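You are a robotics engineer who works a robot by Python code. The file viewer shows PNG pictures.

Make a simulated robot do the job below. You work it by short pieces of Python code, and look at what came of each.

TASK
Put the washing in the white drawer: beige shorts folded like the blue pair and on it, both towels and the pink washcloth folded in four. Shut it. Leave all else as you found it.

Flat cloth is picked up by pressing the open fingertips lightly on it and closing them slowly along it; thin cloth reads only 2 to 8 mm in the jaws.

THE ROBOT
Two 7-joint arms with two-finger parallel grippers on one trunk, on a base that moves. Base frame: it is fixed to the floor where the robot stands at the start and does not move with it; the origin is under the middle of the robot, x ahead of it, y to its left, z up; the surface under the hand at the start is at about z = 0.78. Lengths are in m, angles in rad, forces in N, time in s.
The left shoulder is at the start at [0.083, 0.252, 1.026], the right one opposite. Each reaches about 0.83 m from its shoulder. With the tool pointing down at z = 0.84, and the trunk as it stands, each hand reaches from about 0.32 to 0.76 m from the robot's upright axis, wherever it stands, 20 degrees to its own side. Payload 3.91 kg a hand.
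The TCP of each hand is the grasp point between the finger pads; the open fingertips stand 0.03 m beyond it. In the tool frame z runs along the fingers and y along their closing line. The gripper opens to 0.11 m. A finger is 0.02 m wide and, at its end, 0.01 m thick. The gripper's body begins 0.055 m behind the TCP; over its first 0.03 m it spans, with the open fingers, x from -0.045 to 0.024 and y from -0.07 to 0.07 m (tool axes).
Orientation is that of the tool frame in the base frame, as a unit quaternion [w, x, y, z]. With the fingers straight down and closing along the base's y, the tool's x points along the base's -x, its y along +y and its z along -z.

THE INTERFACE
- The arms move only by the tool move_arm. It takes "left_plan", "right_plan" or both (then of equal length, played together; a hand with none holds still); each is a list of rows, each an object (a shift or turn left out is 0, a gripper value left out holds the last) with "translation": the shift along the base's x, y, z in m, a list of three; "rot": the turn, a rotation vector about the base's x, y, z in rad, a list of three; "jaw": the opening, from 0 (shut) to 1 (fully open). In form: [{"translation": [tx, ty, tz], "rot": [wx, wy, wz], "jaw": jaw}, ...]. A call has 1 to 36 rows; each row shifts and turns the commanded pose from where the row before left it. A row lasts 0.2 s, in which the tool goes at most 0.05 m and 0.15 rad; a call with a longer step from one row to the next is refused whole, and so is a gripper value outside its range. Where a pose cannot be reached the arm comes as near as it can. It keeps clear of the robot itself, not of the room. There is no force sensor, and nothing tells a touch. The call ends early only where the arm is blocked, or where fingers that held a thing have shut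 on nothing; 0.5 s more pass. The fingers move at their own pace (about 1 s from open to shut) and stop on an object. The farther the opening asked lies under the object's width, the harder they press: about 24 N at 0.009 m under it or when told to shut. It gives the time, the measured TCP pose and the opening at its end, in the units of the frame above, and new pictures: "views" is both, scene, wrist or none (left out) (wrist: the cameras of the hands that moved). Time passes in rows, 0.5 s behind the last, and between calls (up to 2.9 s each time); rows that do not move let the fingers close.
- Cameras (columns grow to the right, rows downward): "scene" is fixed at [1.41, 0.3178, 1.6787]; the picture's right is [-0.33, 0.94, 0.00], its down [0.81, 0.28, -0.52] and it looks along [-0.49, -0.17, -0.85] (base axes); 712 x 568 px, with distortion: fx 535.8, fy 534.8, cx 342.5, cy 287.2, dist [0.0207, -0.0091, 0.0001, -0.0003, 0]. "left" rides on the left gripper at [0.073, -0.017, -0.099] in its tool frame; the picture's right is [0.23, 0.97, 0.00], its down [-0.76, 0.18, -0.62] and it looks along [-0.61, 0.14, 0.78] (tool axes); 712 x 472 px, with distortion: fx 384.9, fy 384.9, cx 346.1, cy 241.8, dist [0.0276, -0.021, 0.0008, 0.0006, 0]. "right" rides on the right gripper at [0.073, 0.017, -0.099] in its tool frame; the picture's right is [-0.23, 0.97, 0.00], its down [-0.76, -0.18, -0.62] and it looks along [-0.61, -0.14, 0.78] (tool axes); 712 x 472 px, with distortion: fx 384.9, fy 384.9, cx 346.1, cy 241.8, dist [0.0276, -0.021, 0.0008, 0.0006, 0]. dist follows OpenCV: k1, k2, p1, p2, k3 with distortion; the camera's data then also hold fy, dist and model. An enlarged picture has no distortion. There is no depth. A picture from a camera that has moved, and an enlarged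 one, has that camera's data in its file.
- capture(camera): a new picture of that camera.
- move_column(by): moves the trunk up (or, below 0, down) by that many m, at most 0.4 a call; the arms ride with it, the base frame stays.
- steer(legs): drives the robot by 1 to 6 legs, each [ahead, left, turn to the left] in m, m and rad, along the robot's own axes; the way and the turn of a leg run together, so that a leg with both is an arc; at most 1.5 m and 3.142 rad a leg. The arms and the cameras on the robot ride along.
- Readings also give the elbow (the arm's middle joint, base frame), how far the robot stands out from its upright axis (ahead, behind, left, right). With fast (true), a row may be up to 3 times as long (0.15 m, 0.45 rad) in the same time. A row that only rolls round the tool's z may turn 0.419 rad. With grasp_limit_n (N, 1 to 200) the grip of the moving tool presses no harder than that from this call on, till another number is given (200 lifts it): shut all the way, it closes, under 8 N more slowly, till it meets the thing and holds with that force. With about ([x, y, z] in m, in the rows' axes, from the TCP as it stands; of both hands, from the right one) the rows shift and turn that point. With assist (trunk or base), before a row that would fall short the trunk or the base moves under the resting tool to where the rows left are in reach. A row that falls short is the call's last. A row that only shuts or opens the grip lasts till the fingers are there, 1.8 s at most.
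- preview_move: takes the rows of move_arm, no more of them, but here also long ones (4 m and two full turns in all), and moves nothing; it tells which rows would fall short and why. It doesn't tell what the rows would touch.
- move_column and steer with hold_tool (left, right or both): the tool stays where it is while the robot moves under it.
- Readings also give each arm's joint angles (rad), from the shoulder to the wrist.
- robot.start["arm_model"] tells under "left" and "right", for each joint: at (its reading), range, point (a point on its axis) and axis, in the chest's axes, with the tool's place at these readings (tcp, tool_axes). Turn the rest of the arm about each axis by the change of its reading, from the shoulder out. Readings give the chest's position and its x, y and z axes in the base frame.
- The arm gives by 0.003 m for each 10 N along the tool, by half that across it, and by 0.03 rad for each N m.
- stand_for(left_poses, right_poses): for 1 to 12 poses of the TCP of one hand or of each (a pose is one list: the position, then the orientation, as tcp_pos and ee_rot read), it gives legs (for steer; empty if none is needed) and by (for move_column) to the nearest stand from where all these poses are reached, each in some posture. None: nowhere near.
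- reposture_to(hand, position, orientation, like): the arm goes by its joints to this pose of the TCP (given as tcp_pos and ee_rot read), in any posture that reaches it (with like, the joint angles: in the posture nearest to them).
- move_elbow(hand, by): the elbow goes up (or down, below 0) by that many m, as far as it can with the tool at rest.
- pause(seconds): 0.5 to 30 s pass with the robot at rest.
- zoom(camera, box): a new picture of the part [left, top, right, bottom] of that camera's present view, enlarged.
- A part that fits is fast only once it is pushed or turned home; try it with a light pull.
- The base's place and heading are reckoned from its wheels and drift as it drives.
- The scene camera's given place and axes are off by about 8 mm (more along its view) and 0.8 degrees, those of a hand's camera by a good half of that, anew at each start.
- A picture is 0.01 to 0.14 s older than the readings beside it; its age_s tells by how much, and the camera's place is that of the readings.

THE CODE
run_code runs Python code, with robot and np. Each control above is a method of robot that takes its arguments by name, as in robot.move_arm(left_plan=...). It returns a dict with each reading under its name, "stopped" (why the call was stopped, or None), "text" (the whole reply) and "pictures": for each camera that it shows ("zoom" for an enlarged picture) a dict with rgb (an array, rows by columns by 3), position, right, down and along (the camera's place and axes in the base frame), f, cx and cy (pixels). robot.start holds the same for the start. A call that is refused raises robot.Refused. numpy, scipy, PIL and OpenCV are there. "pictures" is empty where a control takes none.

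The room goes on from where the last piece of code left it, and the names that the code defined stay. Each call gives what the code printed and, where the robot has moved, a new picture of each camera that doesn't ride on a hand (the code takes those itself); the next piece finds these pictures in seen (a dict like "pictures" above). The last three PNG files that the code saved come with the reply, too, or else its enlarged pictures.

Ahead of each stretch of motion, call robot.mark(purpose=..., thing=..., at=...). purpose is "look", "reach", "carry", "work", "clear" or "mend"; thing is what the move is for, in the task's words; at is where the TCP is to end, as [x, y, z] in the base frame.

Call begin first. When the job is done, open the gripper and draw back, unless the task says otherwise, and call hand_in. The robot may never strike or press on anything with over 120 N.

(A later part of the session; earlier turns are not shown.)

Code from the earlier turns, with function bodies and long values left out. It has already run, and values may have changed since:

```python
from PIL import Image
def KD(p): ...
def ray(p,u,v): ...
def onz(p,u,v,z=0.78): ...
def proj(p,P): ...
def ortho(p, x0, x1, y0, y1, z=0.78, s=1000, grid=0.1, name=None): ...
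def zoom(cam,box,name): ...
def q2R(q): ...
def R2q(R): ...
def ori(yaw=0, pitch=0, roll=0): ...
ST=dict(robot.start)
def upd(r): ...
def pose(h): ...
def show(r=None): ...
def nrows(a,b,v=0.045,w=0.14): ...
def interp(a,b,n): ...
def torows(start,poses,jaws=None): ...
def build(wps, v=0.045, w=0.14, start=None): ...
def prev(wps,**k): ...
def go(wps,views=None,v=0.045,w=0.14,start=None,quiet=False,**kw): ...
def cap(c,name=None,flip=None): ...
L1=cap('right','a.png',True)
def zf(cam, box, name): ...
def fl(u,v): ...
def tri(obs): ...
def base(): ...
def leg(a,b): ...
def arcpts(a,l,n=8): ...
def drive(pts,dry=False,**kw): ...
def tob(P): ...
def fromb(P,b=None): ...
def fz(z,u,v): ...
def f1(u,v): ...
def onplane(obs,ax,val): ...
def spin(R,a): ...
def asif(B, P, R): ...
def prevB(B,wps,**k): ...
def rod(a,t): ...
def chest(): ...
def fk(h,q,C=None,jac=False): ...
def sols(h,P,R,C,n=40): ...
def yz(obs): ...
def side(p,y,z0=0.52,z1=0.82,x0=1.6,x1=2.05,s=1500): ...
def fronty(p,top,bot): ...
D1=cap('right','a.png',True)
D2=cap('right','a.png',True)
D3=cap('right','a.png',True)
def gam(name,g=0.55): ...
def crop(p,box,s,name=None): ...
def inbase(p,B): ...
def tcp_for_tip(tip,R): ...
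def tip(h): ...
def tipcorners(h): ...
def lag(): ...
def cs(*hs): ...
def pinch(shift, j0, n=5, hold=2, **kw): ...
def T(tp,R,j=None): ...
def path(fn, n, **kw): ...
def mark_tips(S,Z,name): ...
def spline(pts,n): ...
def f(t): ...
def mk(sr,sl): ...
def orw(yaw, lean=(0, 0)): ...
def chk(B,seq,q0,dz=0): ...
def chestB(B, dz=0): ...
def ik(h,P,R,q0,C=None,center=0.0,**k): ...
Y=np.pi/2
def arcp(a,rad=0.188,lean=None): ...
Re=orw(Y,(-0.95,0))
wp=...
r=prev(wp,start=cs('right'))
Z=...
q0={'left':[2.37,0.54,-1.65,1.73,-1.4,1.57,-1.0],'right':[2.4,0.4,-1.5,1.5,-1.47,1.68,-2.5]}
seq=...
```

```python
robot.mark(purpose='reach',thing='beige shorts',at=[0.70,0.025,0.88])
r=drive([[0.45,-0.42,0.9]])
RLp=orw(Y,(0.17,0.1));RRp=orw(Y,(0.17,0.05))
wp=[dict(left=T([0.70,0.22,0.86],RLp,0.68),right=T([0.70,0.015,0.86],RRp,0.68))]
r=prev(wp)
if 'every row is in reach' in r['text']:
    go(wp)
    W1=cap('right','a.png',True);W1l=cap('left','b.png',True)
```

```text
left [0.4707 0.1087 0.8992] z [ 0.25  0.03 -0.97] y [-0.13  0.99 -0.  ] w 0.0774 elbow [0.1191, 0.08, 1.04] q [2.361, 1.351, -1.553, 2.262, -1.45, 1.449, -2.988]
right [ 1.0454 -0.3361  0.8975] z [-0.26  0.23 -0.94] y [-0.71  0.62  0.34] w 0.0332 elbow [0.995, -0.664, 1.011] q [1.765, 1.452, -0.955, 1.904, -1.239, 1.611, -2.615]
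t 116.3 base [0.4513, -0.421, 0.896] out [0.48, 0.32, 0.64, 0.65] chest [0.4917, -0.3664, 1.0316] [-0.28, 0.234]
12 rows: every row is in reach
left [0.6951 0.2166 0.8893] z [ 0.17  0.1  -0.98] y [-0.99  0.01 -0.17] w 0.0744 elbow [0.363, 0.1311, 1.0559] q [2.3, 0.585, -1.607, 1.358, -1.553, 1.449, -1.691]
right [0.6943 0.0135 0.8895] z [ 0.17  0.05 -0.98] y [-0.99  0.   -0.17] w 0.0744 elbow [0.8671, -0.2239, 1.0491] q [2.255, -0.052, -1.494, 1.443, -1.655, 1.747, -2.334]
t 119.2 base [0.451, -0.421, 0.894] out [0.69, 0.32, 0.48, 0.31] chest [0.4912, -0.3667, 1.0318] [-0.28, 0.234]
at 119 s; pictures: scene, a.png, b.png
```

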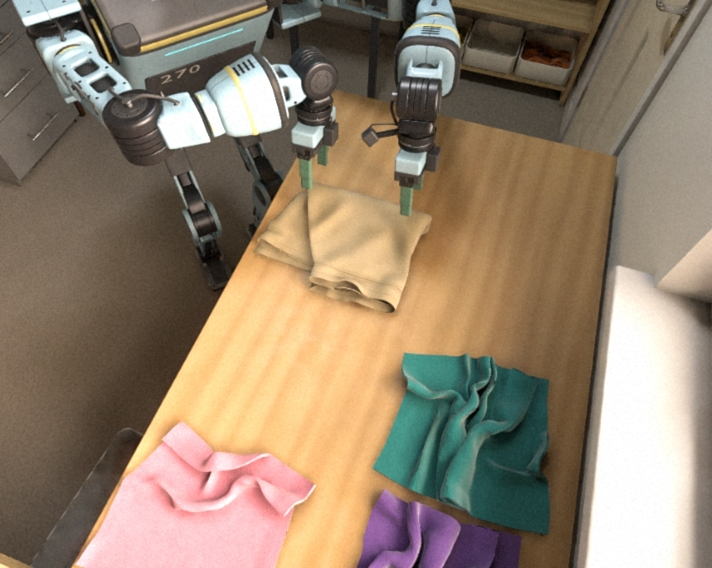

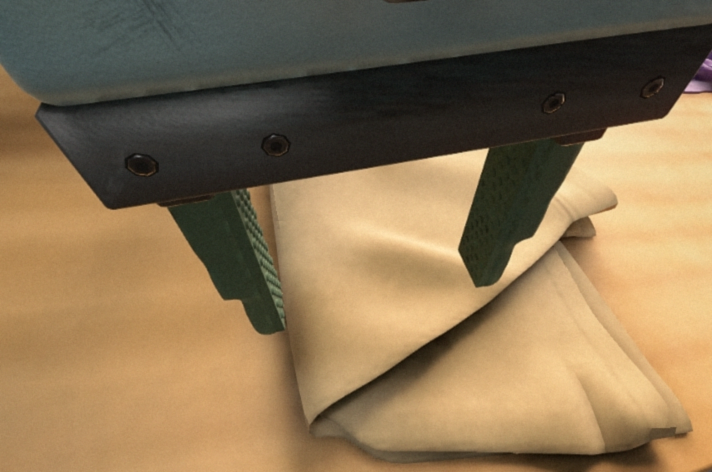

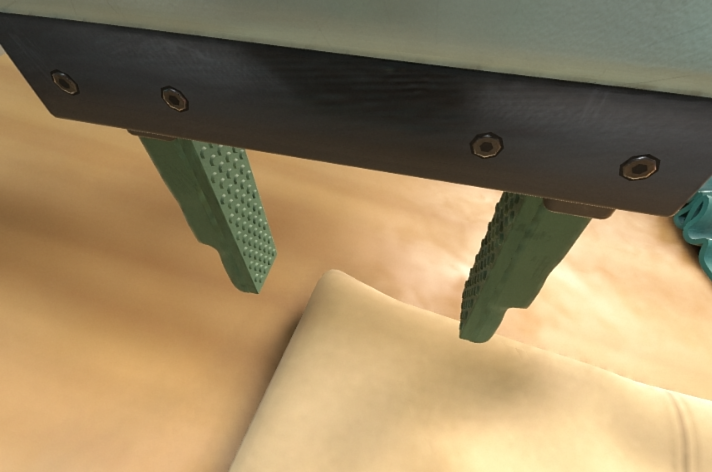

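```python
Z=zoom('scene',[220,130,480,360],'z1.png')
def hs(*ims):
    H=min(i.shape[0] for i in ims);return np.hstack([i[:H] for i in ims])
a_=ortho(W1,0.62,0.96,-0.1,0.32,z=0.805,s=1300,grid=0.05);b_=ortho(W1l,0.62,0.96,-0.1,0.32,z=0.805,s=1300,grid=0.05);c_=ortho(Z,0.62,0.96,-0.1,0.32,z=0.805,s=1300,grid=0.05)
Image.fromarray(hs(b_,a_,c_)).save('o.png')
print(onz(W1,*fl(691,430),0.788),onz(Z,117,301,0.788))
print(tri([(W1l,*fl(333,270)),(Z,557,213)]),tri([(W1,*fl(310,425)),(Z,251,129)]))
```

```text
[ 0.87550659 -0.05100897  0.788     ] [ 0.8766794  -0.06095418  0.788     ]
(array([0.68306572, 0.25774177, 0.80768756]), [0.0012, 0.0012]) (array([ 0.67844473, -0.01751318,  0.80510347]), [0.0021, 0.0021])
at 119 s; pictures: z1.png, o.png
```

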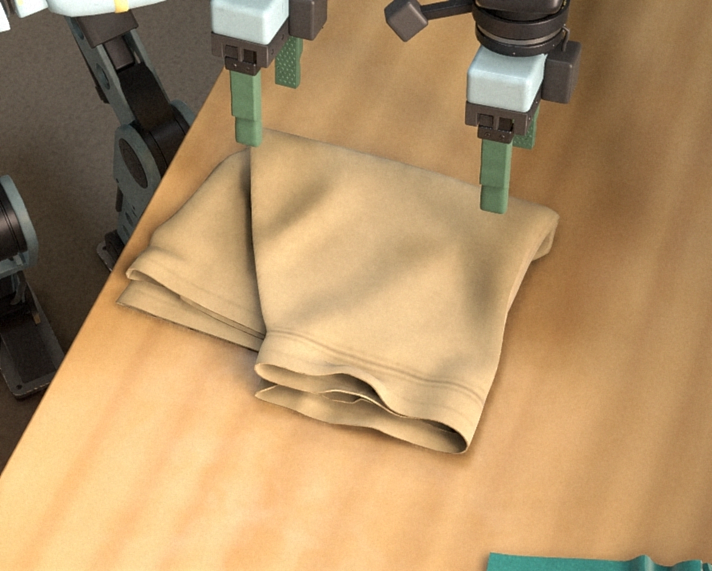

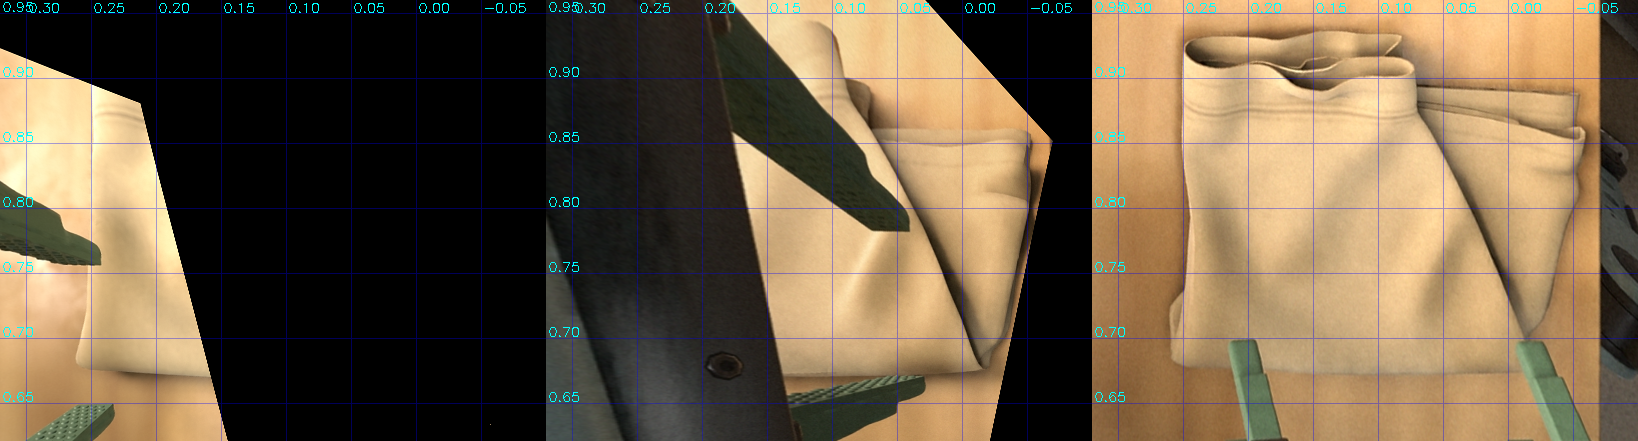

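```python
gl=np.array([0.702,0.229,0.788]);gr=np.array([0.699,0.030,0.789])
robot.mark(purpose='reach',thing='beige shorts',at=tcp_for_tip(gr,RRp).tolist())
go([dict(left=T(gl+[-0.003,0,0.03],RLp),right=T(gr+[-0.003,0,0.03],RRp),v=0.025),dict(left=T(gl,RLp),right=T(gr,RRp),v=0.0102)],start=cs());print(lag())
W2=cap('right','a.png',True);W2l=cap('left','b.png',True)
```

```text
left [0.6963 0.2252 0.8198] z [ 0.17  0.1  -0.98] y [-0.99  0.01 -0.17] w 0.0742 elbow [0.3659, 0.1321, 1.022] q [2.187, 0.579, -1.637, 1.328, -1.625, 1.335, -1.709]
right [0.6928 0.0276 0.8204] z [ 0.16  0.05 -0.99] y [-0.99  0.   -0.16] w 0.074 elbow [0.859, -0.219, 1.012] q [2.15, -0.082, -1.583, 1.384, -1.744, 1.639, -2.356]
t 120.5 base [0.451, -0.4211, 0.894] out [0.7, 0.32, 0.48, 0.31] chest [0.491, -0.3674, 1.0319] [-0.28, 0.234]
{'right': [-1.1, -0.9, 1.9], 'left': [-0.6, -0.8, 2.4]}
at 121 s; pictures: scene, a.png, b.png
```

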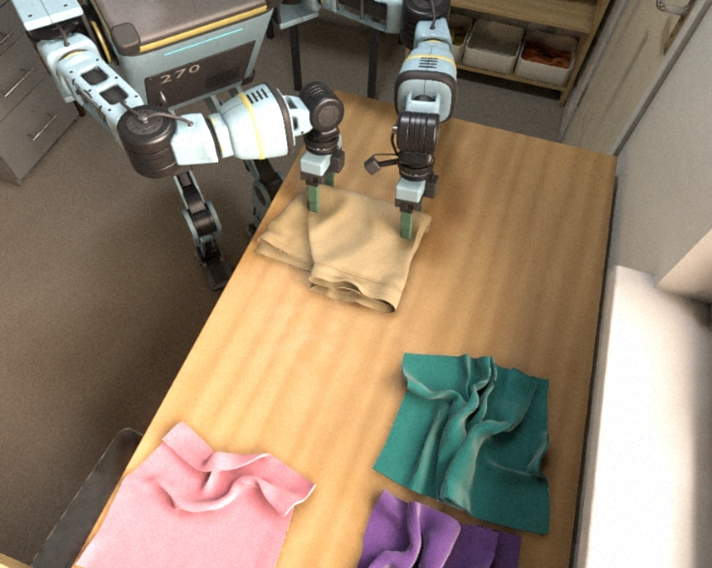

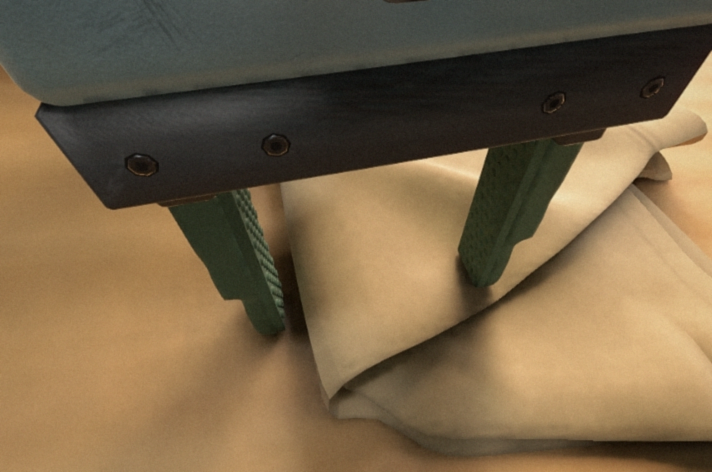

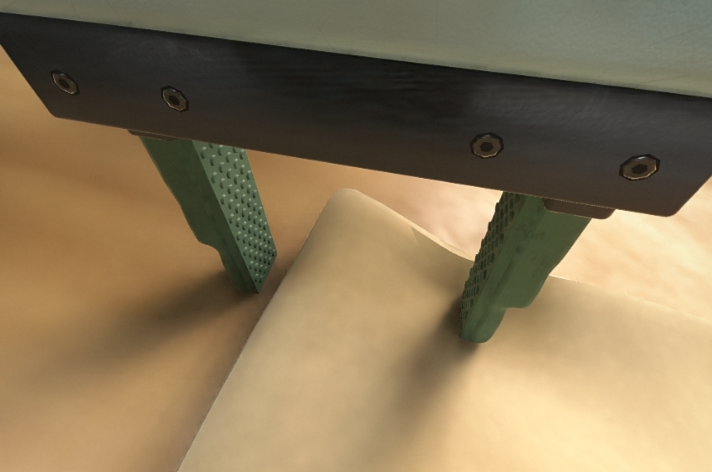

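```python
js=[0.68,0.59,0.50,0.41,0.33,0.25,0.0];wp=[]
for j in js:
    wd=max(j*0.11,0.022);th=np.arcsin(0.0135/(wd+0.008))
    c=np.array([-wd/2*np.cos(th),0,-wd/2*np.sin(th)])
    wp.append(dict(left=T(np.array([0.739,0.229,0.7935])+c,orw(Y,(th,0.1)),j),right=T(np.array([0.736,0.030,0.7945])+c,orw(Y,(th,0.05)),j)))
wp.append(dict(left=(None,None,0.0),right=(None,None,0.0)))
robot.mark(purpose='work',thing='beige shorts',at=wp[-2]['right'][0].tolist())
go(wp,start=cs());print(lag())
W3=cap('right','a.png',True);W3l=cap('left','b.png',True);Z=zoom('scene',[220,130,480,360],'z1.png')
```

```text
left [0.7149 0.2244 0.8182] z [ 0.45  0.1  -0.89] y [-0.89  0.02 -0.45] w 0.0166 elbow [0.3289, 0.136, 1.0029] q [2.115, 0.689, -1.58, 1.45, -1.651, 1.037, -1.691]
right [0.7124 0.0278 0.8198] z [ 0.45  0.05 -0.89] y [-0.89  0.02 -0.45] w 0.013 elbow [0.8341, -0.2061, 1.029] q [2.217, -0.168, -1.717, 1.358, -1.85, 1.749, -2.302]
t 122.7 base [0.4511, -0.421, 0.894] out [0.7, 0.32, 0.51, 0.32] chest [0.4906, -0.3675, 1.0316] [-0.28, 0.234]
{'right': [-0.3, -0.8, 3.5], 'left': [-0.8, -1.7, 3.0]}
at 124 s; pictures: scene, a.png, b.png, z1.png
```

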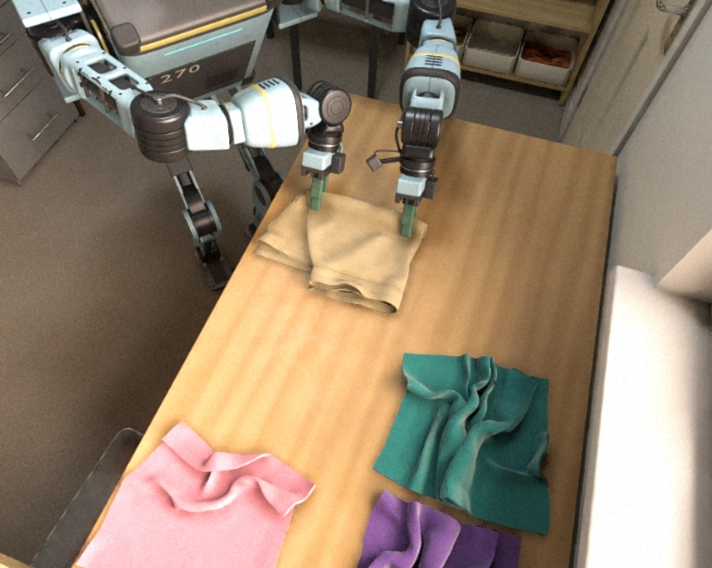

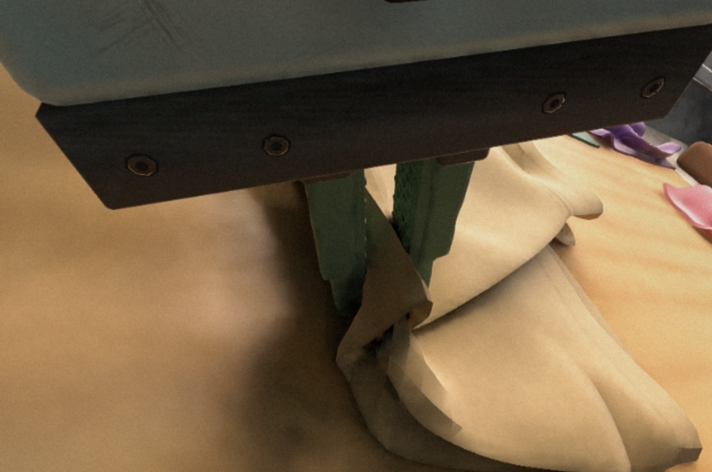

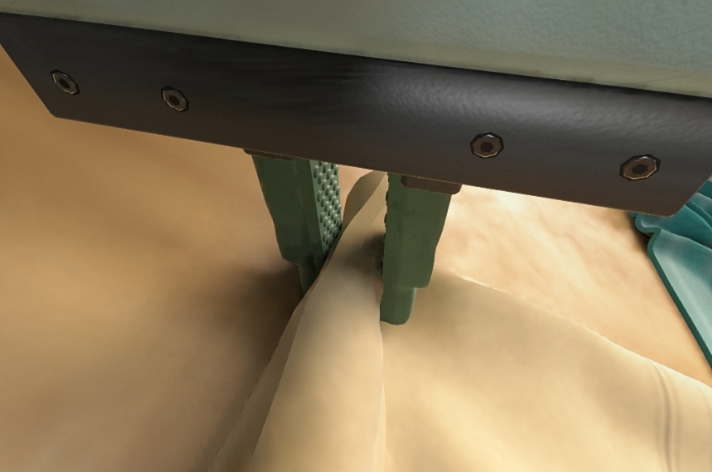

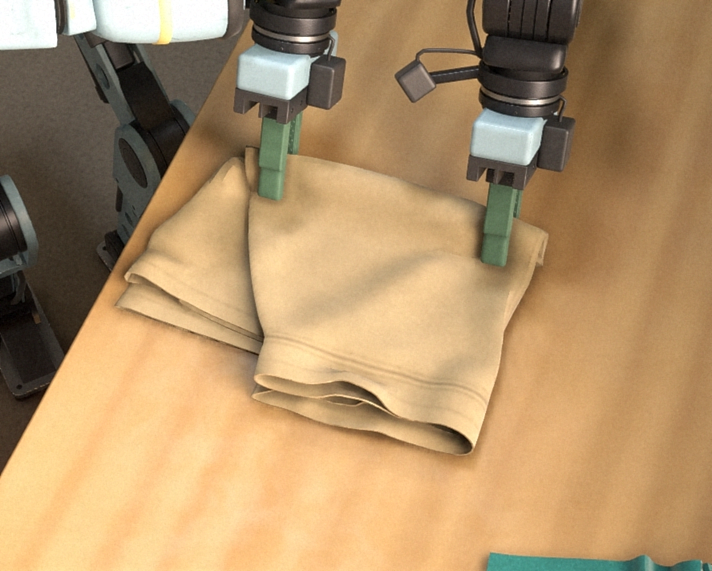

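```python
sp=spline([[0.728,0.0,0.79,0.46,0.0],[0.738,-0.002,0.85,0.42,0.03],[0.77,-0.01,0.93,0.38,0.08],[0.81,-0.03,0.99,0.35,0.12],[0.82,-0.05,1.03,0.35,0.15]],0)
def f(t):
    s=sp(t);return dict(left=T([s[0]+0.002,0.229+s[1],s[2]],orw(Y,(s[3],0.1+s[4]*0.7))),right=T([s[0],0.030+s[1],s[2]],orw(Y,(s[3],0.05+s[4]))))
wp=path(f,11)
r=prev(wp,start=cs())
if 'every row is in reach' in r['text']:
    robot.mark(purpose='carry',thing='beige shorts',at=wp[-1]['right'][0].tolist())
    go(wp,start=cs())
    cap('right','a.png',True);cap('left','b.png',True);Z=zoom('scene',[200,100,480,360],'z1.png')
```

```text
11 rows: every row is in reach
left [0.8122 0.1718 1.0583] z [ 0.34  0.19 -0.92] y [-0.94  0.04 -0.34] w 0.0154 elbow [0.4619, 0.0749, 1.136] q [2.525, 0.23, -1.51, 0.977, -1.513, 1.508, -1.7]
right [ 0.8098 -0.0266  1.0563] z [ 0.34  0.19 -0.92] y [-0.94  0.03 -0.34] w 0.012 elbow [0.9201, -0.3079, 1.1661] q [2.625, 0.229, -1.496, 1.559, -1.536, 1.808, -2.515]
t 130.3 base [0.451, -0.4211, 0.896] out [0.72, 0.32, 0.37, 0.36] chest [0.4914, -0.3666, 1.0316] [-0.28, 0.234]
at 132 s; pictures: scene, a.png, b.png, z1.png
```

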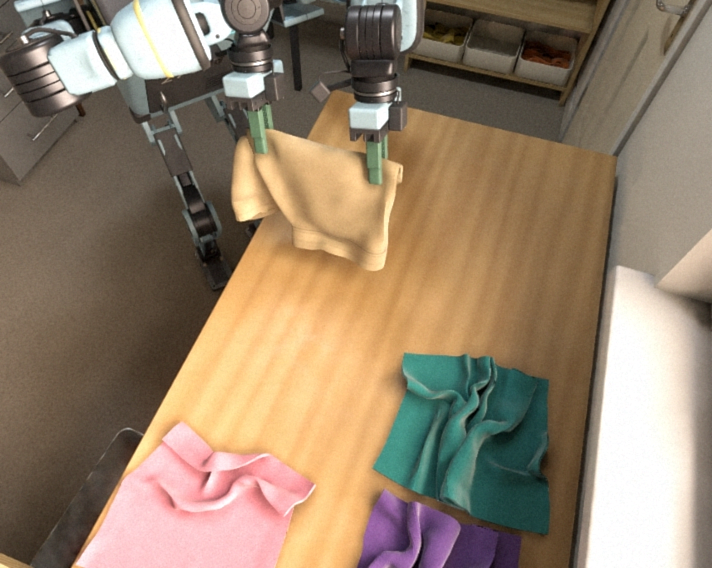

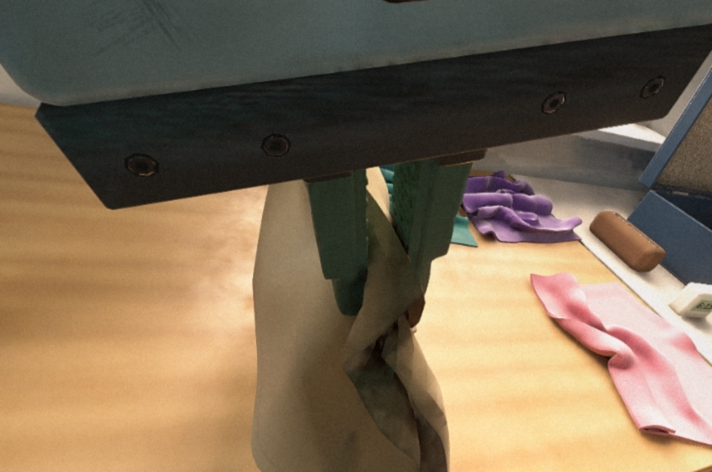

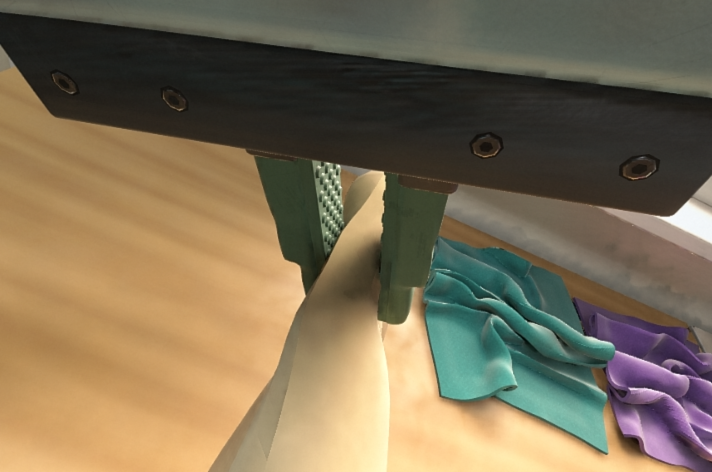

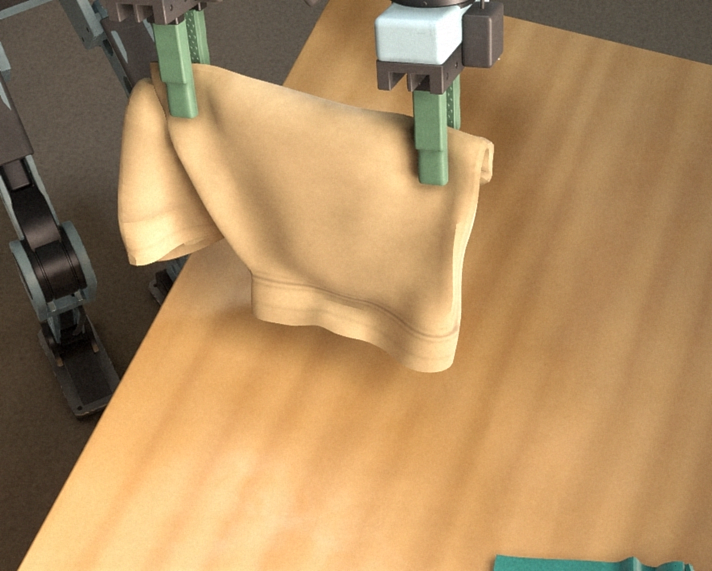

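```python
print('wheel1',tri([(D2,*fl(557,425)),(D3,*fl(516,438)),(D1,*fl(690,470))][:2]),onz(D2,*fl(556,415),0.03),onz(D3,*fl(515,427),0.03))
print('wheel2',onz(D2,*fl(517,280),0.03),onz(D1,*fl(608,377),0.03))
print('back lower near corner',tri([(D2,*fl(640,184)),(L1,*fl(400,305))]))
print('seat corner',tri([(D2,*fl(593,258)),(D3,*fl(534,268))]))
# chair back as a cloud of points
ca,cb=np.array([1.90,-0.755,0.97]),np.array([2.13,-1.07,0.97]);nb=np.array([-0.8,-0.6,0])
CH=np.array([ca+(cb-ca)*u+[0,0,-0.42*v]+nb*(0.05*v+w_) for u in np.linspace(0,1,15) for v in np.linspace(0,1,15) for w_ in(-0.01,0.03)])
def segd(a,b,P):
    t=np.clip((P-a)@(b-a)/((b-a)@(b-a)),0,1);return np.linalg.norm(P-a-t[:,None]*(b-a),axis=1).min()
seq=[('over',(1.88,-0.2,1.0,0.4,0.25)),('far',(1.97,-0.13,0.80,0.6,0.35)),('mid',(1.87,-0.115,0.73,0.6,0.35)),('end',(1.78,-0.105,0.61,0.55,0.35))]
for B,dz in (([1.36,-0.76,0.55],0),([1.36,-0.76,0.55],-0.05),([1.36,-0.76,0.45],-0.05),([1.32,-0.75,0.45],-0.05),([1.32,-0.75,0.5],-0.1),([1.34,-0.75,0.35],-0.05)):
    q={h:ST[h+'_joint angles'] for h in('left','right')};s=f'{B} {dz}\n'
    for n,(x,y,z,lx,ly) in seq:
        R_=orw(Y,(lx,ly))
        ql,el,pl=ik('left',tcp_for_tip([x,y,z],R_),R_,q['left'],chestB(B,dz));qr,er,pr=ik('right',tcp_for_tip([x,y-0.2,z],R_),R_,q['right'],chestB(B,dz));q={'left':ql,'right':qr}
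        s+=f'  {n}: L e={el:.3f} j4={ql[3]:.2f} el={pl[3].round(2)} | R e={er:.3f} q={qr.round(2)} el={pr[3].round(2)} chair={min(segd(pr[1],pr[3],CH),segd(pr[3],pr[5],CH)):.3f}\n'
    print(s)
```

```text
wheel1 (array([ 1.71704089, -0.82480075,  0.01682638]), [0.0015, 0.0015]) [ 1.73400384 -0.8259396   0.03      ] [ 1.732245   -0.82671015  0.03      ]
wheel2 [ 2.03713206 -0.8927411   0.03      ] [ 2.03914005 -0.89982519  0.03      ]
back lower near corner (array([ 1.88081767, -0.81798428,  0.54795785]), [0.0167, 0.0167])
seat corner (array([ 1.86195041, -0.79732362,  0.41018755]), [0.0016, 0.0016])
[1.36, -0.76, 0.55] 0
  over: L e=0.000 j4=1.09 el=[ 1.5  -0.25  1.12] | R e=0.000 q=[ 2.52  0.05 -1.55  1.24 -1.69  1.54 -2.98] el=[ 1.82 -0.76  1.14] chair=0.178
  far: L e=0.000 j4=0.64 el=[ 1.55 -0.28  1.  ] | R e=0.000 q=[ 2.18 -0.11 -1.82  0.89 -2.07  1.07 -2.94] el=[ 1.81 -0.7   1.02] chair=0.110
  mid: L e=0.000 j4=1.21 el=[ 1.45 -0.21  0.98] | R e=0.000 q=[ 2.08 -0.22 -1.9   1.02 -2.22  1.14 -2.65] el=[ 1.78 -0.68  0.99] chair=0.134
  end: L e=0.000 j4=1.31 el=[ 1.4  -0.19  0.93] | R e=0.000 q=[ 1.74 -0.38 -1.83  0.81 -2.51  1.12 -2.6 ] el=[ 1.71 -0.66  0.89] chair=0.193

[1.36, -0.76, 0.55] -0.05
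  over: L e=0.000 j4=1.03 el=[ 1.5  -0.25  1.09] | R e=0.007 q=[ 2.69  0.04 -1.58  1.21 -1.57  1.55 -2.98] el=[ 1.82 -0.76  1.13] chair=0.165
  far: L e=0.000 j4=0.78 el=[ 1.55 -0.26  0.98] | R e=0.000 q=[ 2.35 -0.09 -1.85  0.98 -1.96  1.12 -2.92] el=[ 1.82 -0.71  1.01] chair=0.096
  mid: L e=0.000 j4=1.32 el=[ 1.44 -0.19  0.95] | R e=0.000 q=[ 2.27 -0.2  -1.92  1.13 -2.1   1.18 -2.62] el=[ 1.8  -0.68  0.98] chair=0.122
  end: L e=0.000 j4=1.46 el=[ 1.38 -0.18  0.91] | R e=0.000 q=[ 2.04 -0.37 -2.03  1.01 -2.22  1.13 -2.44] el=[ 1.75 -0.65  0.91] chair=0.174

[1.36, -0.76, 0.45] -0.05
  over: L e=0.000 j4=1.19 el=[ 1.51 -0.23  1.09] | R e=0.023 q=[ 2.7  -0.08 -1.58  1.14 -1.57  1.5  -2.98] el=[ 1.79 -0.77  1.13] chair=0.177
  far: L e=0.000 j4=1.01 el=[ 1.54 -0.23  0.98] | R e=0.006 q=[ 2.47 -0.33 -2.18  0.8  -1.58  0.91 -2.98] el=[ 1.77 -0.7   1.03] chair=0.145
  mid: L e=0.000 j4=1.45 el=[ 1.45 -0.18  0.96] | R e=0.000 q=[ 2.3  -0.38 -2.01  0.94 -1.96  1.07 -2.7 ] el=[ 1.76 -0.68  0.99] chair=0.150
  end: L e=0.000 j4=1.57 el=[ 1.39 -0.17  0.92] | R e=0.016 q=[ 1.72 -0.38 -1.57  0.97 -2.7   1.27 -2.76] el=[ 1.72 -0.7   0.83] chair=0.164

[1.32, -0.75, 0.45] -0.05
  over: L e=0.000 j4=0.98 el=[ 1.5  -0.25  1.09] | R e=0.039 q=[ 2.7  -0.02 -1.64  1.17 -1.57  1.44 -2.98] el=[ 1.76 -0.78  1.13] chair=0.193
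  far: L e=0.000 j4=0.72 el=[ 1.55 -0.26  0.98] | R e=0.020 q=[ 2.47 -0.28 -2.23  0.81 -1.57  0.84 -2.98] el=[ 1.74 -0.7   1.04] chair=0.166
  mid: L e=0.000 j4=1.30 el=[ 1.44 -0.18  0.96] | R e=0.000 q=[ 2.38 -0.38 -2.19  0.9  -1.75  0.92 -2.75] el=[ 1.72 -0.67  1.01] chair=0.188
  end: L e=0.000 j4=1.46 el=[ 1.39 -0.17  0.91] | R e=0.004 q=[ 1.77 -0.38 -1.59  0.86 -2.63  1.2  -2.81] el=[ 1.69 -0.68  0.84] chair=0.201

[1.32, -0.75, 0.5] -0.1
  over: L e=0.000 j4=0.76 el=[ 1.52 -0.28  1.07] | R e=0.043 q=[ 2.79  0.04 -1.55  1.18 -1.57  1.56 -2.98] el=[ 1.78 -0.77  1.09] chair=0.158
  far: L e=0.000 j4=0.65 el=[ 1.55 -0.27  0.95] | R e=0.013 q=[ 2.62 -0.17 -2.15  0.93 -1.57  0.93 -2.98] el=[ 1.76 -0.7   1.02] chair=0.141
  mid: L e=0.000 j4=1.31 el=[ 1.44 -0.18  0.93] | R e=0.000 q=[ 2.6  -0.29 -2.2   1.09 -1.67  0.94 -2.68] el=[ 1.74 -0.67  1.01] chair=0.174
  end: L e=0.000 j4=1.53 el=[ 1.38 -0.16  0.88] | R e=0.000 q=[ 2.3  -0.38 -2.13  1.09 -1.99  1.04 -2.46] el=[ 1.72 -0.65  0.92] chair=0.194

[1.34, -0.75, 0.35] -0.05
  over: L e=0.000 j4=1.26 el=[ 1.51 -0.21  1.08] | R e=0.045 q=[ 2.71 -0.15 -1.6   1.12 -1.57  1.42 -2.98] el=[ 1.76 -0.78  1.13] chair=0.197
  far: L e=0.000 j4=1.09 el=[ 1.54 -0.21  0.98] | R e=0.030 q=[ 2.42 -0.38 -2.11  0.77 -1.68  0.88 -2.98] el=[ 1.74 -0.71  1.02] chair=0.155
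  mid: L e=0.000 j4=1.51 el=[ 1.45 -0.16  0.96] | R e=0.015 q=[ 2.04 -0.38 -1.57  0.89 -2.4   1.21 -2.95] el=[ 1.74 -0.71  0.92] chair=0.148
  end: L e=0.000 j4=1.62 el=[ 1.39 -0.15  0.92] | R e=0.037 q=[ 1.7  -0.38 -1.57  1.01 -2.71  1.21 -2.82] el=[ 1.71 -0.72  0.83] chair=0.167
at 132 s; pictures: none, as the robot has not moved
```

```python
P_=[[0.85,-0.70,0.70],[1.35,-0.765,0.56]]
drive(P_,dry=True)
robot.mark(purpose='carry',thing='beige shorts',at=[1.82,-0.50,1.056])
r=drive(P_)
D5=cap('right','a.png',True);D5l=cap('left','b.png',True)
```

```text
[[0.45, -0.42, 0.9], [0.52, -0.46, 0.86], [0.59, -0.51, 0.83], [0.66, -0.55, 0.8], [0.72, -0.6, 0.77], [0.79, -0.65, 0.73], [0.85, -0.7, 0.7]]
[[0.85, -0.7, 0.7], [0.93, -0.71, 0.68], [1.02, -0.71, 0.65], [1.1, -0.72, 0.63], [1.18, -0.74, 0.61], [1.27, -0.75, 0.58], [1.35, -0.76, 0.56]]
left [ 1.8644 -0.3019  1.0572] z [ 0.38  0.08 -0.92] y [-0.88  0.33 -0.33] w 0.0126 elbow [1.5002, -0.2839, 1.1352] q [2.525, 0.232, -1.513, 0.983, -1.518, 1.506, -1.698]
right [ 1.8008 -0.4897  1.0562] z [ 0.38  0.08 -0.92] y [-0.88  0.32 -0.34] w 0.0118 elbow [1.8171, -0.7907, 1.166] q [2.625, 0.229, -1.496, 1.557, -1.536, 1.808, -2.517]
t 139.8 base [1.3365, -0.7515, 0.58] out [0.72, 0.32, 0.37, 0.36] chest [1.3925, -0.7144, 1.0317] [-0.28, 0.234]
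at 141 s; pictures: scene, a.png, b.png
```

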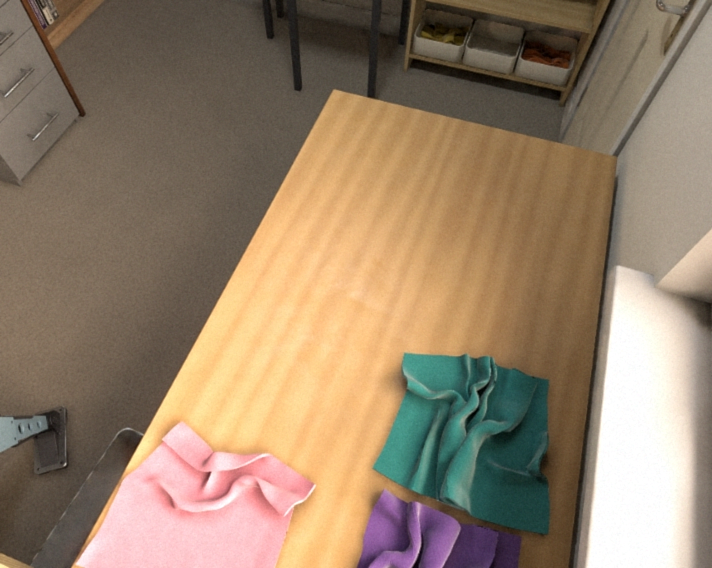

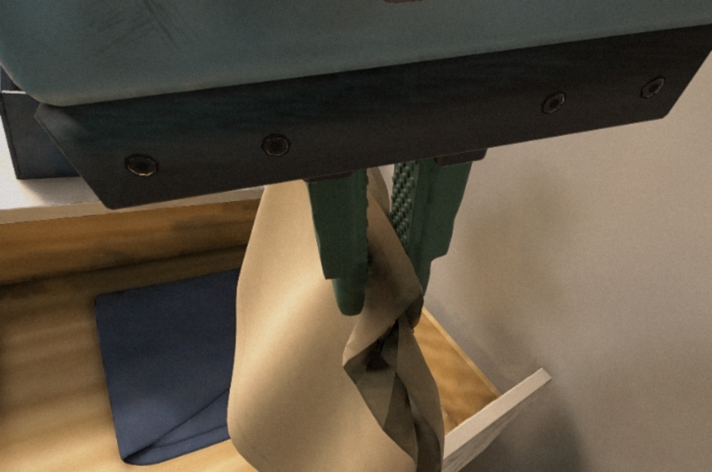

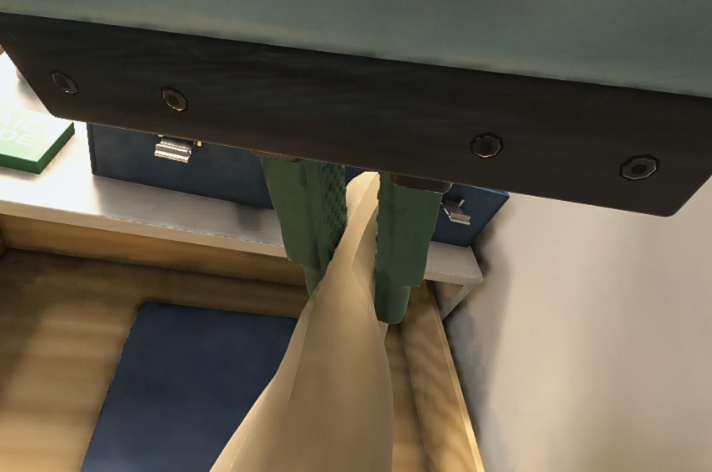

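```python
print('blue far fold corner',tri([(D5,*fl(96,296)),(D5l,*fl(143,303))]))
for z in (0.58,0.595):
    print(z,onz(D5,*fl(96,296),z),onz(D5,*fl(122,460),z),onz(D5l,*fl(143,303),z),onz(D5l,*fl(295,318),z),onz(D5l,*fl(83,468),z))
print('top edge',onz(D5l,*fl(5,201),0.78),onz(D5l,*fl(482,278),0.78),onz(D5,*fl(5,209),0.78),onz(D5,*fl(250,187),0.78))
print('suitcase corner',tri([(D5,*fl(16,179)),(D5l,*fl(92,175))]))
print('front far top',onz(D5,*fl(551,377),0.765),onz(D5,*fl(447,455),0.765))
print('back floor',onz(D5l,*fl(7,249),0.575),onz(D5l,*fl(300,285),0.575))
a_=ortho(D5,1.45,2.25,-0.6,0.1,z=0.585,s=900,grid=0.05);b_=ortho(D5l,1.45,2.25,-0.6,0.1,z=0.585,s=900,grid=0.05)
Image.fromarray((255*(hs(a_,b_)/255.)**0.7).astype(np.uint8)).save('o.png')
```

```text
blue far fold corner (array([ 1.73521678, -0.04437514,  0.5842383 ]), [0.0013, 0.0013])
0.58 [ 1.73635675 -0.04139724  0.58      ] [ 1.73417285 -0.30949464  0.58      ] [ 1.73341922 -0.04090284  0.58      ] [ 1.95832698 -0.03944809  0.58      ] [ 1.72865383 -0.2516617   0.58      ]
0.595 [ 1.73605075 -0.05561289  0.595     ] [ 1.73392675 -0.3163571   0.595     ] [ 1.73573838 -0.05011433  0.595     ] [ 1.95460781 -0.04869863  0.595     ] [ 1.73110092 -0.25521472  0.595     ]
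top edge [ 1.61929625 -0.06699724  0.78      ] [ 2.19271771 -0.06038039  0.78      ] [ 1.66298064 -0.07125844  0.78      ] [ 1.95385963 -0.05542063  0.78      ]
suitcase corner (array([ 1.67192755, -0.00272284,  0.77624717]), [0.0002, 0.0002])
front far top [ 2.19645063 -0.51073602  0.765     ] [ 1.98828242 -0.51601404  0.765     ]
back floor [1.54453238 0.02555542 0.575     ] [1.96752225 0.03248627 0.575     ]
at 141 s; pictures: o.png
```

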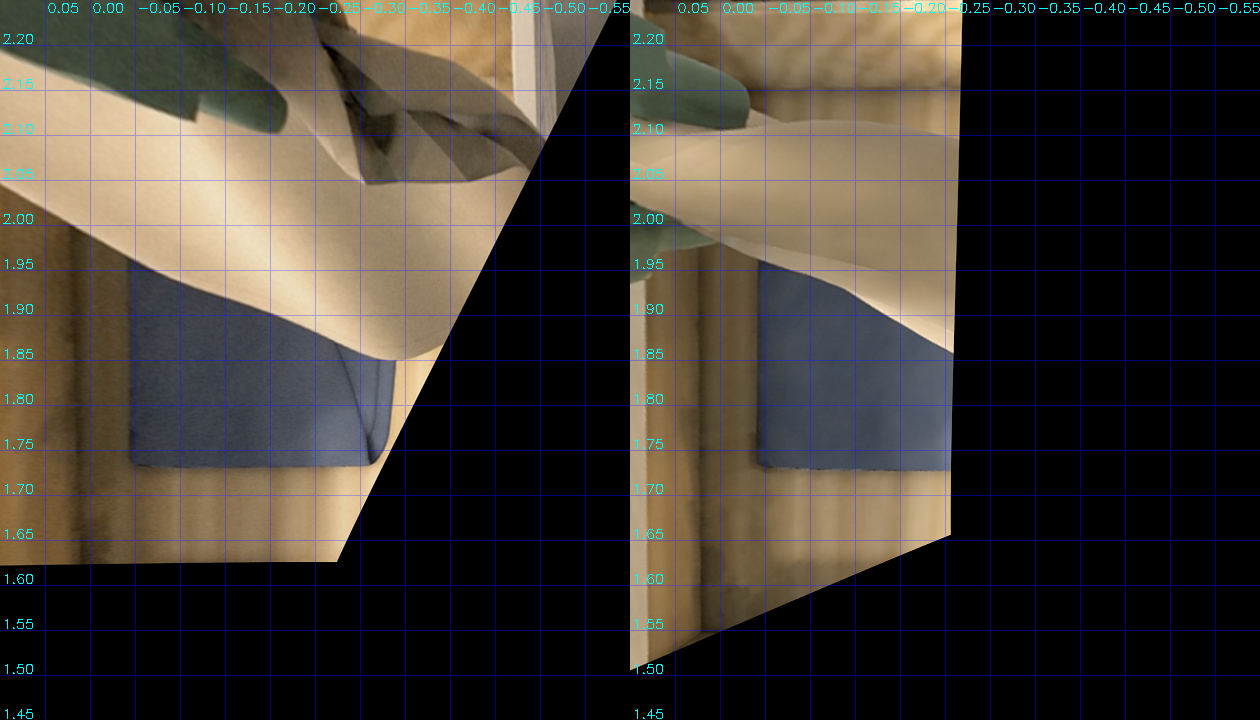

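```python
sp=spline([[1.93,-0.175,1.01,0.45,0.25],[1.975,-0.13,0.92,0.58,0.32],[1.99,-0.115,0.81,0.62,0.35]],0)
sp2=spline([[1.99,-0.115,0.81,0.62,0.35],[1.965,-0.11,0.772,0.62,0.35],[1.90,-0.10,0.73,0.6,0.35],[1.835,-0.093,0.67,0.58,0.35],[1.793,-0.09,0.61,0.55,0.35]],0)
def mk2(sp):
    def f(t):
        s=sp(t);return dict(left=T(s[:3],orw(Y-0.05,s[3:5])),right=T(s[:3]+np.array([-0.002,-0.199,0]),orw(Y-0.2,(s[3],s[4]-0.05))))
    return f
wpA=[dict(mk2(sp)(0),v=0.035)]+path(mk2(sp),7);wpB=path(mk2(sp2),14)
r=prev(wpA+wpB)
```

```text
26 rows: left hand would fall short: row 5, 6, 7, 10 (row 5: the arm is stretched; short by 0.016 m and 0.035 rad; another posture of the arm reaches the last pose; with assist the robot looks for a place from which the rows are in reach)
right hand would fall short: row 5, 23, 26 (row 5: joint 7 at its end (1 is at the shoulder); short by 0.006 m and 0.017 rad; the last pose is in reach with the trunk moved by -0.1 m; with assist the robot looks for a place from which the rows are in reach)
at 142 s; pictures: scene
```

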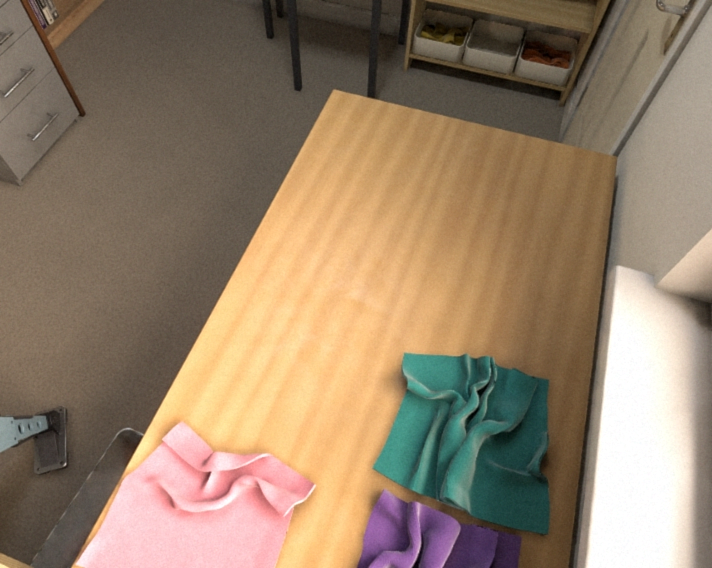

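```python
sp=spline([[1.89,-0.19,0.96,0.5,0.25],[1.945,-0.14,0.885,0.66,0.33],[1.98,-0.118,0.81,0.75,0.38]],0)
sp2=spline([[1.98,-0.118,0.81,0.75,0.38],[1.96,-0.11,0.772,0.72,0.38],[1.90,-0.10,0.73,0.65,0.36],[1.835,-0.093,0.67,0.58,0.35],[1.793,-0.09,0.61,0.55,0.35]],0)
def mk2(sp):
    def f(t):
        s=sp(t);return dict(left=T(s[:3],orw(Y-0.05,s[3:5])),right=T(s[:3]+np.array([-0.002,-0.199,0]),orw(Y-0.28,(s[3]-0.05,s[4]))))
    return f
wpA=path(mk2(sp),7);wpB=path(mk2(sp2),14)
q={h:ST[h+'_joint angles'] for h in('left','right')};ok=True
for w_ in (wpA+wpB)[::2]:
    ql,el,pl=ik('left',w_['left'][0],w_['left'][1],q['left'],chestB(base(),-0.075));qr,er,pr=ik('right',w_['right'][0],w_['right'][1],q['right'],chestB(base(),-0.075));q={'left':ql,'right':qr}
    print(f'L e={el:.3f} j4={ql[3]:.2f} el={pl[3].round(2)} w={pl[5].round(2)}| R e={er:.3f} q={qr.round(2)} el={pr[3].round(2)} chair={min(segd(pr[1],pr[3],CH),segd(pr[3],pr[5],CH)):.3f}');ok&=max(el,er)<0.003
w0=mk2(sp)(0);w0={h:(t[0]+[0,0,0.07],t[1]) for h,t in w0.items()}
r=prev([dict(w0,v=0.03)])
if ok and 'every row is in reach' in r['text']:
    robot.mark(purpose='carry',thing='beige shorts',at=wpB[-1]['right'][0].tolist())
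    go([dict(w0,v=0.03)])
    r=upd(robot.move_column(by=-0.07));show(r)
    prev(wpA+wpB)
    D6=cap('right','a.png',True);D6l=cap('left','b.png',True)
```

```text
L e=0.000 j4=0.94 el=[ 1.5  -0.25  1.04] w=[ 1.79 -0.23  1.12]| R e=0.000 q=[ 2.6   0.07 -1.57  1.18 -1.78  1.51 -2.74] el=[ 1.82 -0.73  1.07] chair=0.121
L e=0.000 j4=0.86 el=[ 1.51 -0.25  1.01] w=[ 1.81 -0.21  1.06]| R e=0.000 q=[ 2.52  0.03 -1.65  1.12 -1.91  1.37 -2.72] el=[ 1.82 -0.72  1.04] chair=0.109
L e=0.000 j4=0.76 el=[ 1.52 -0.26  0.98] w=[ 1.82 -0.2   1.01]| R e=0.000 q=[ 2.45  0.01 -1.71  1.07 -2.02  1.26 -2.69] el=[ 1.82 -0.71  1.01] chair=0.100
L e=0.000 j4=0.64 el=[ 1.53 -0.27  0.96] w=[ 1.83 -0.19  0.96]| R e=0.000 q=[ 2.37 -0.01 -1.77  1.01 -2.11  1.16 -2.64] el=[ 1.81 -0.7   0.99] chair=0.098
L e=0.000 j4=0.68 el=[ 1.53 -0.26  0.95] w=[ 1.83 -0.19  0.94]| R e=0.000 q=[ 2.34 -0.03 -1.78  1.01 -2.13  1.15 -2.62] el=[ 1.81 -0.69  0.98] chair=0.102
L e=0.000 j4=0.79 el=[ 1.51 -0.25  0.94] w=[ 1.81 -0.18  0.92]| R e=0.000 q=[ 2.31 -0.05 -1.79  1.02 -2.14  1.14 -2.58] el=[ 1.81 -0.69  0.97] chair=0.108
L e=0.000 j4=0.97 el=[ 1.48 -0.22  0.94] w=[ 1.79 -0.18  0.9 ]| R e=0.000 q=[ 2.28 -0.08 -1.79  1.05 -2.14  1.17 -2.52] el=[ 1.8  -0.68  0.96] chair=0.120
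L e=0.000 j4=1.12 el=[ 1.45 -0.2   0.93] w=[ 1.75 -0.17  0.88]| R e=0.000 q=[ 2.25 -0.12 -1.8   1.08 -2.14  1.19 -2.46] el=[ 1.79 -0.67  0.94] chair=0.131
L e=0.000 j4=1.24 el=[ 1.42 -0.19  0.92] w=[ 1.72 -0.16  0.85]| R e=0.000 q=[ 2.19 -0.17 -1.82  1.09 -2.16  1.2  -2.39] el=[ 1.78 -0.66  0.93] chair=0.146
L e=0.000 j4=1.30 el=[ 1.4  -0.18  0.91] w=[ 1.7  -0.16  0.82]| R e=0.000 q=[ 2.13 -0.21 -1.85  1.08 -2.2   1.18 -2.33] el=[ 1.77 -0.65  0.91] chair=0.157
L e=0.000 j4=1.33 el=[ 1.39 -0.18  0.89] w=[ 1.68 -0.16  0.78]| R e=0.000 q=[ 2.07 -0.25 -1.88  1.05 -2.23  1.16 -2.29] el=[ 1.76 -0.65  0.89] chair=0.170
4 rows: every row is in reach
left [ 1.8739 -0.1963  1.0559] z [ 0.48  0.23 -0.85] y [-0.88  0.11 -0.46] w 0.0126 elbow [1.4899, -0.269, 1.1251] q [2.499, 0.286, -1.55, 0.843, -1.646, 1.354, -1.634]
right [ 1.8734 -0.3938  1.0566] z [ 0.43  0.24 -0.87] y [-0.88  0.31 -0.35] w 0.0118 elbow [1.797, -0.738, 1.1459] q [2.557, 0.063, -1.529, 1.121, -1.721, 1.578, -2.81]
t 143.5 base [1.336, -0.7513, 0.58] out [0.79, 0.32, 0.38, 0.32] chest [1.3909, -0.7134, 1.0317] [-0.28, 0.234]
left [ 1.8742 -0.1973  0.9864] z [ 0.48  0.23 -0.85] y [-0.88  0.11 -0.46] w 0.0126 elbow [1.4939, -0.247, 1.0399] q [2.508, 0.335, -1.405, 0.967, -1.778, 1.431, -1.569]
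right [ 1.8726 -0.3944  0.9872] z [ 0.43  0.24 -0.87] y [-0.88  0.32 -0.35] w 0.0118 elbow [1.815, -0.7369, 1.073] q [2.611, 0.089, -1.492, 1.204, -1.745, 1.614, -2.758]
t 145.1 base [1.3353, -0.7491, 0.58] out [0.79, 0.32, 0.41, 0.32] chest [1.4037, -0.7053, 0.9632] [-0.21, 0.304]
21 rows: every row is in reach
at 146 s; pictures: scene, a.png, b.png
```

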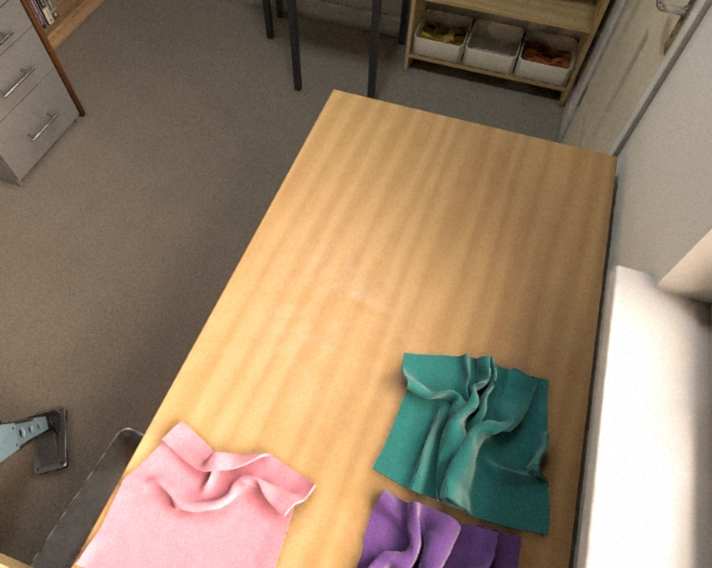

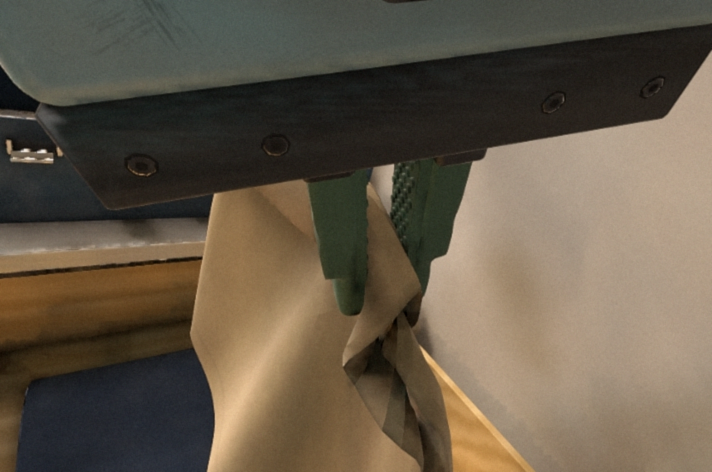

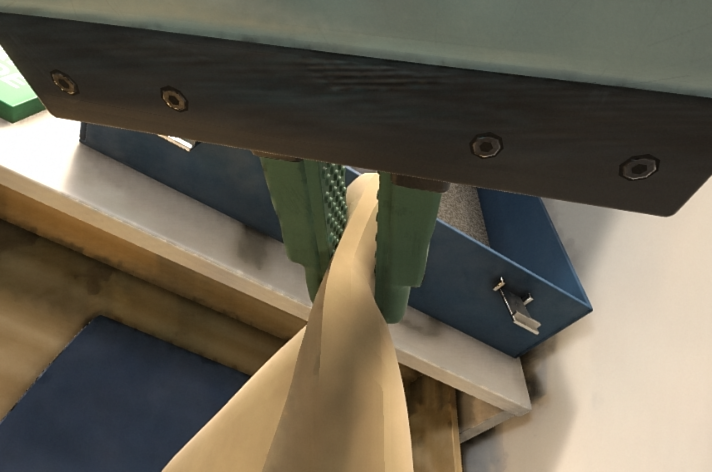

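```python
r=go(wpA+wpB[:7])
D7=cap('right','a.png',True);D7l=cap('left','b.png',True)
```

```text
left [ 1.882  -0.111   0.7514] z [ 0.59  0.32 -0.74] y [-0.8   0.16 -0.58] w 0.0124 elbow [1.4639, -0.2099, 0.9149] q [2.121, 0.487, -1.529, 1.044, -2.075, 0.864, -1.48]
right [ 1.8818 -0.3082  0.7528] z [ 0.55  0.33 -0.77] y [-0.82  0.36 -0.44] w 0.0116 elbow [1.797, -0.6761, 0.9461] q [2.244, -0.094, -1.761, 1.066, -2.171, 1.199, -2.505]
t 150.0 base [1.3354, -0.749, 0.58] out [0.84, 0.32, 0.45, 0.31] chest [1.4041, -0.705, 0.9632] [-0.21, 0.304]
at 151 s; pictures: scene, a.png, b.png
```

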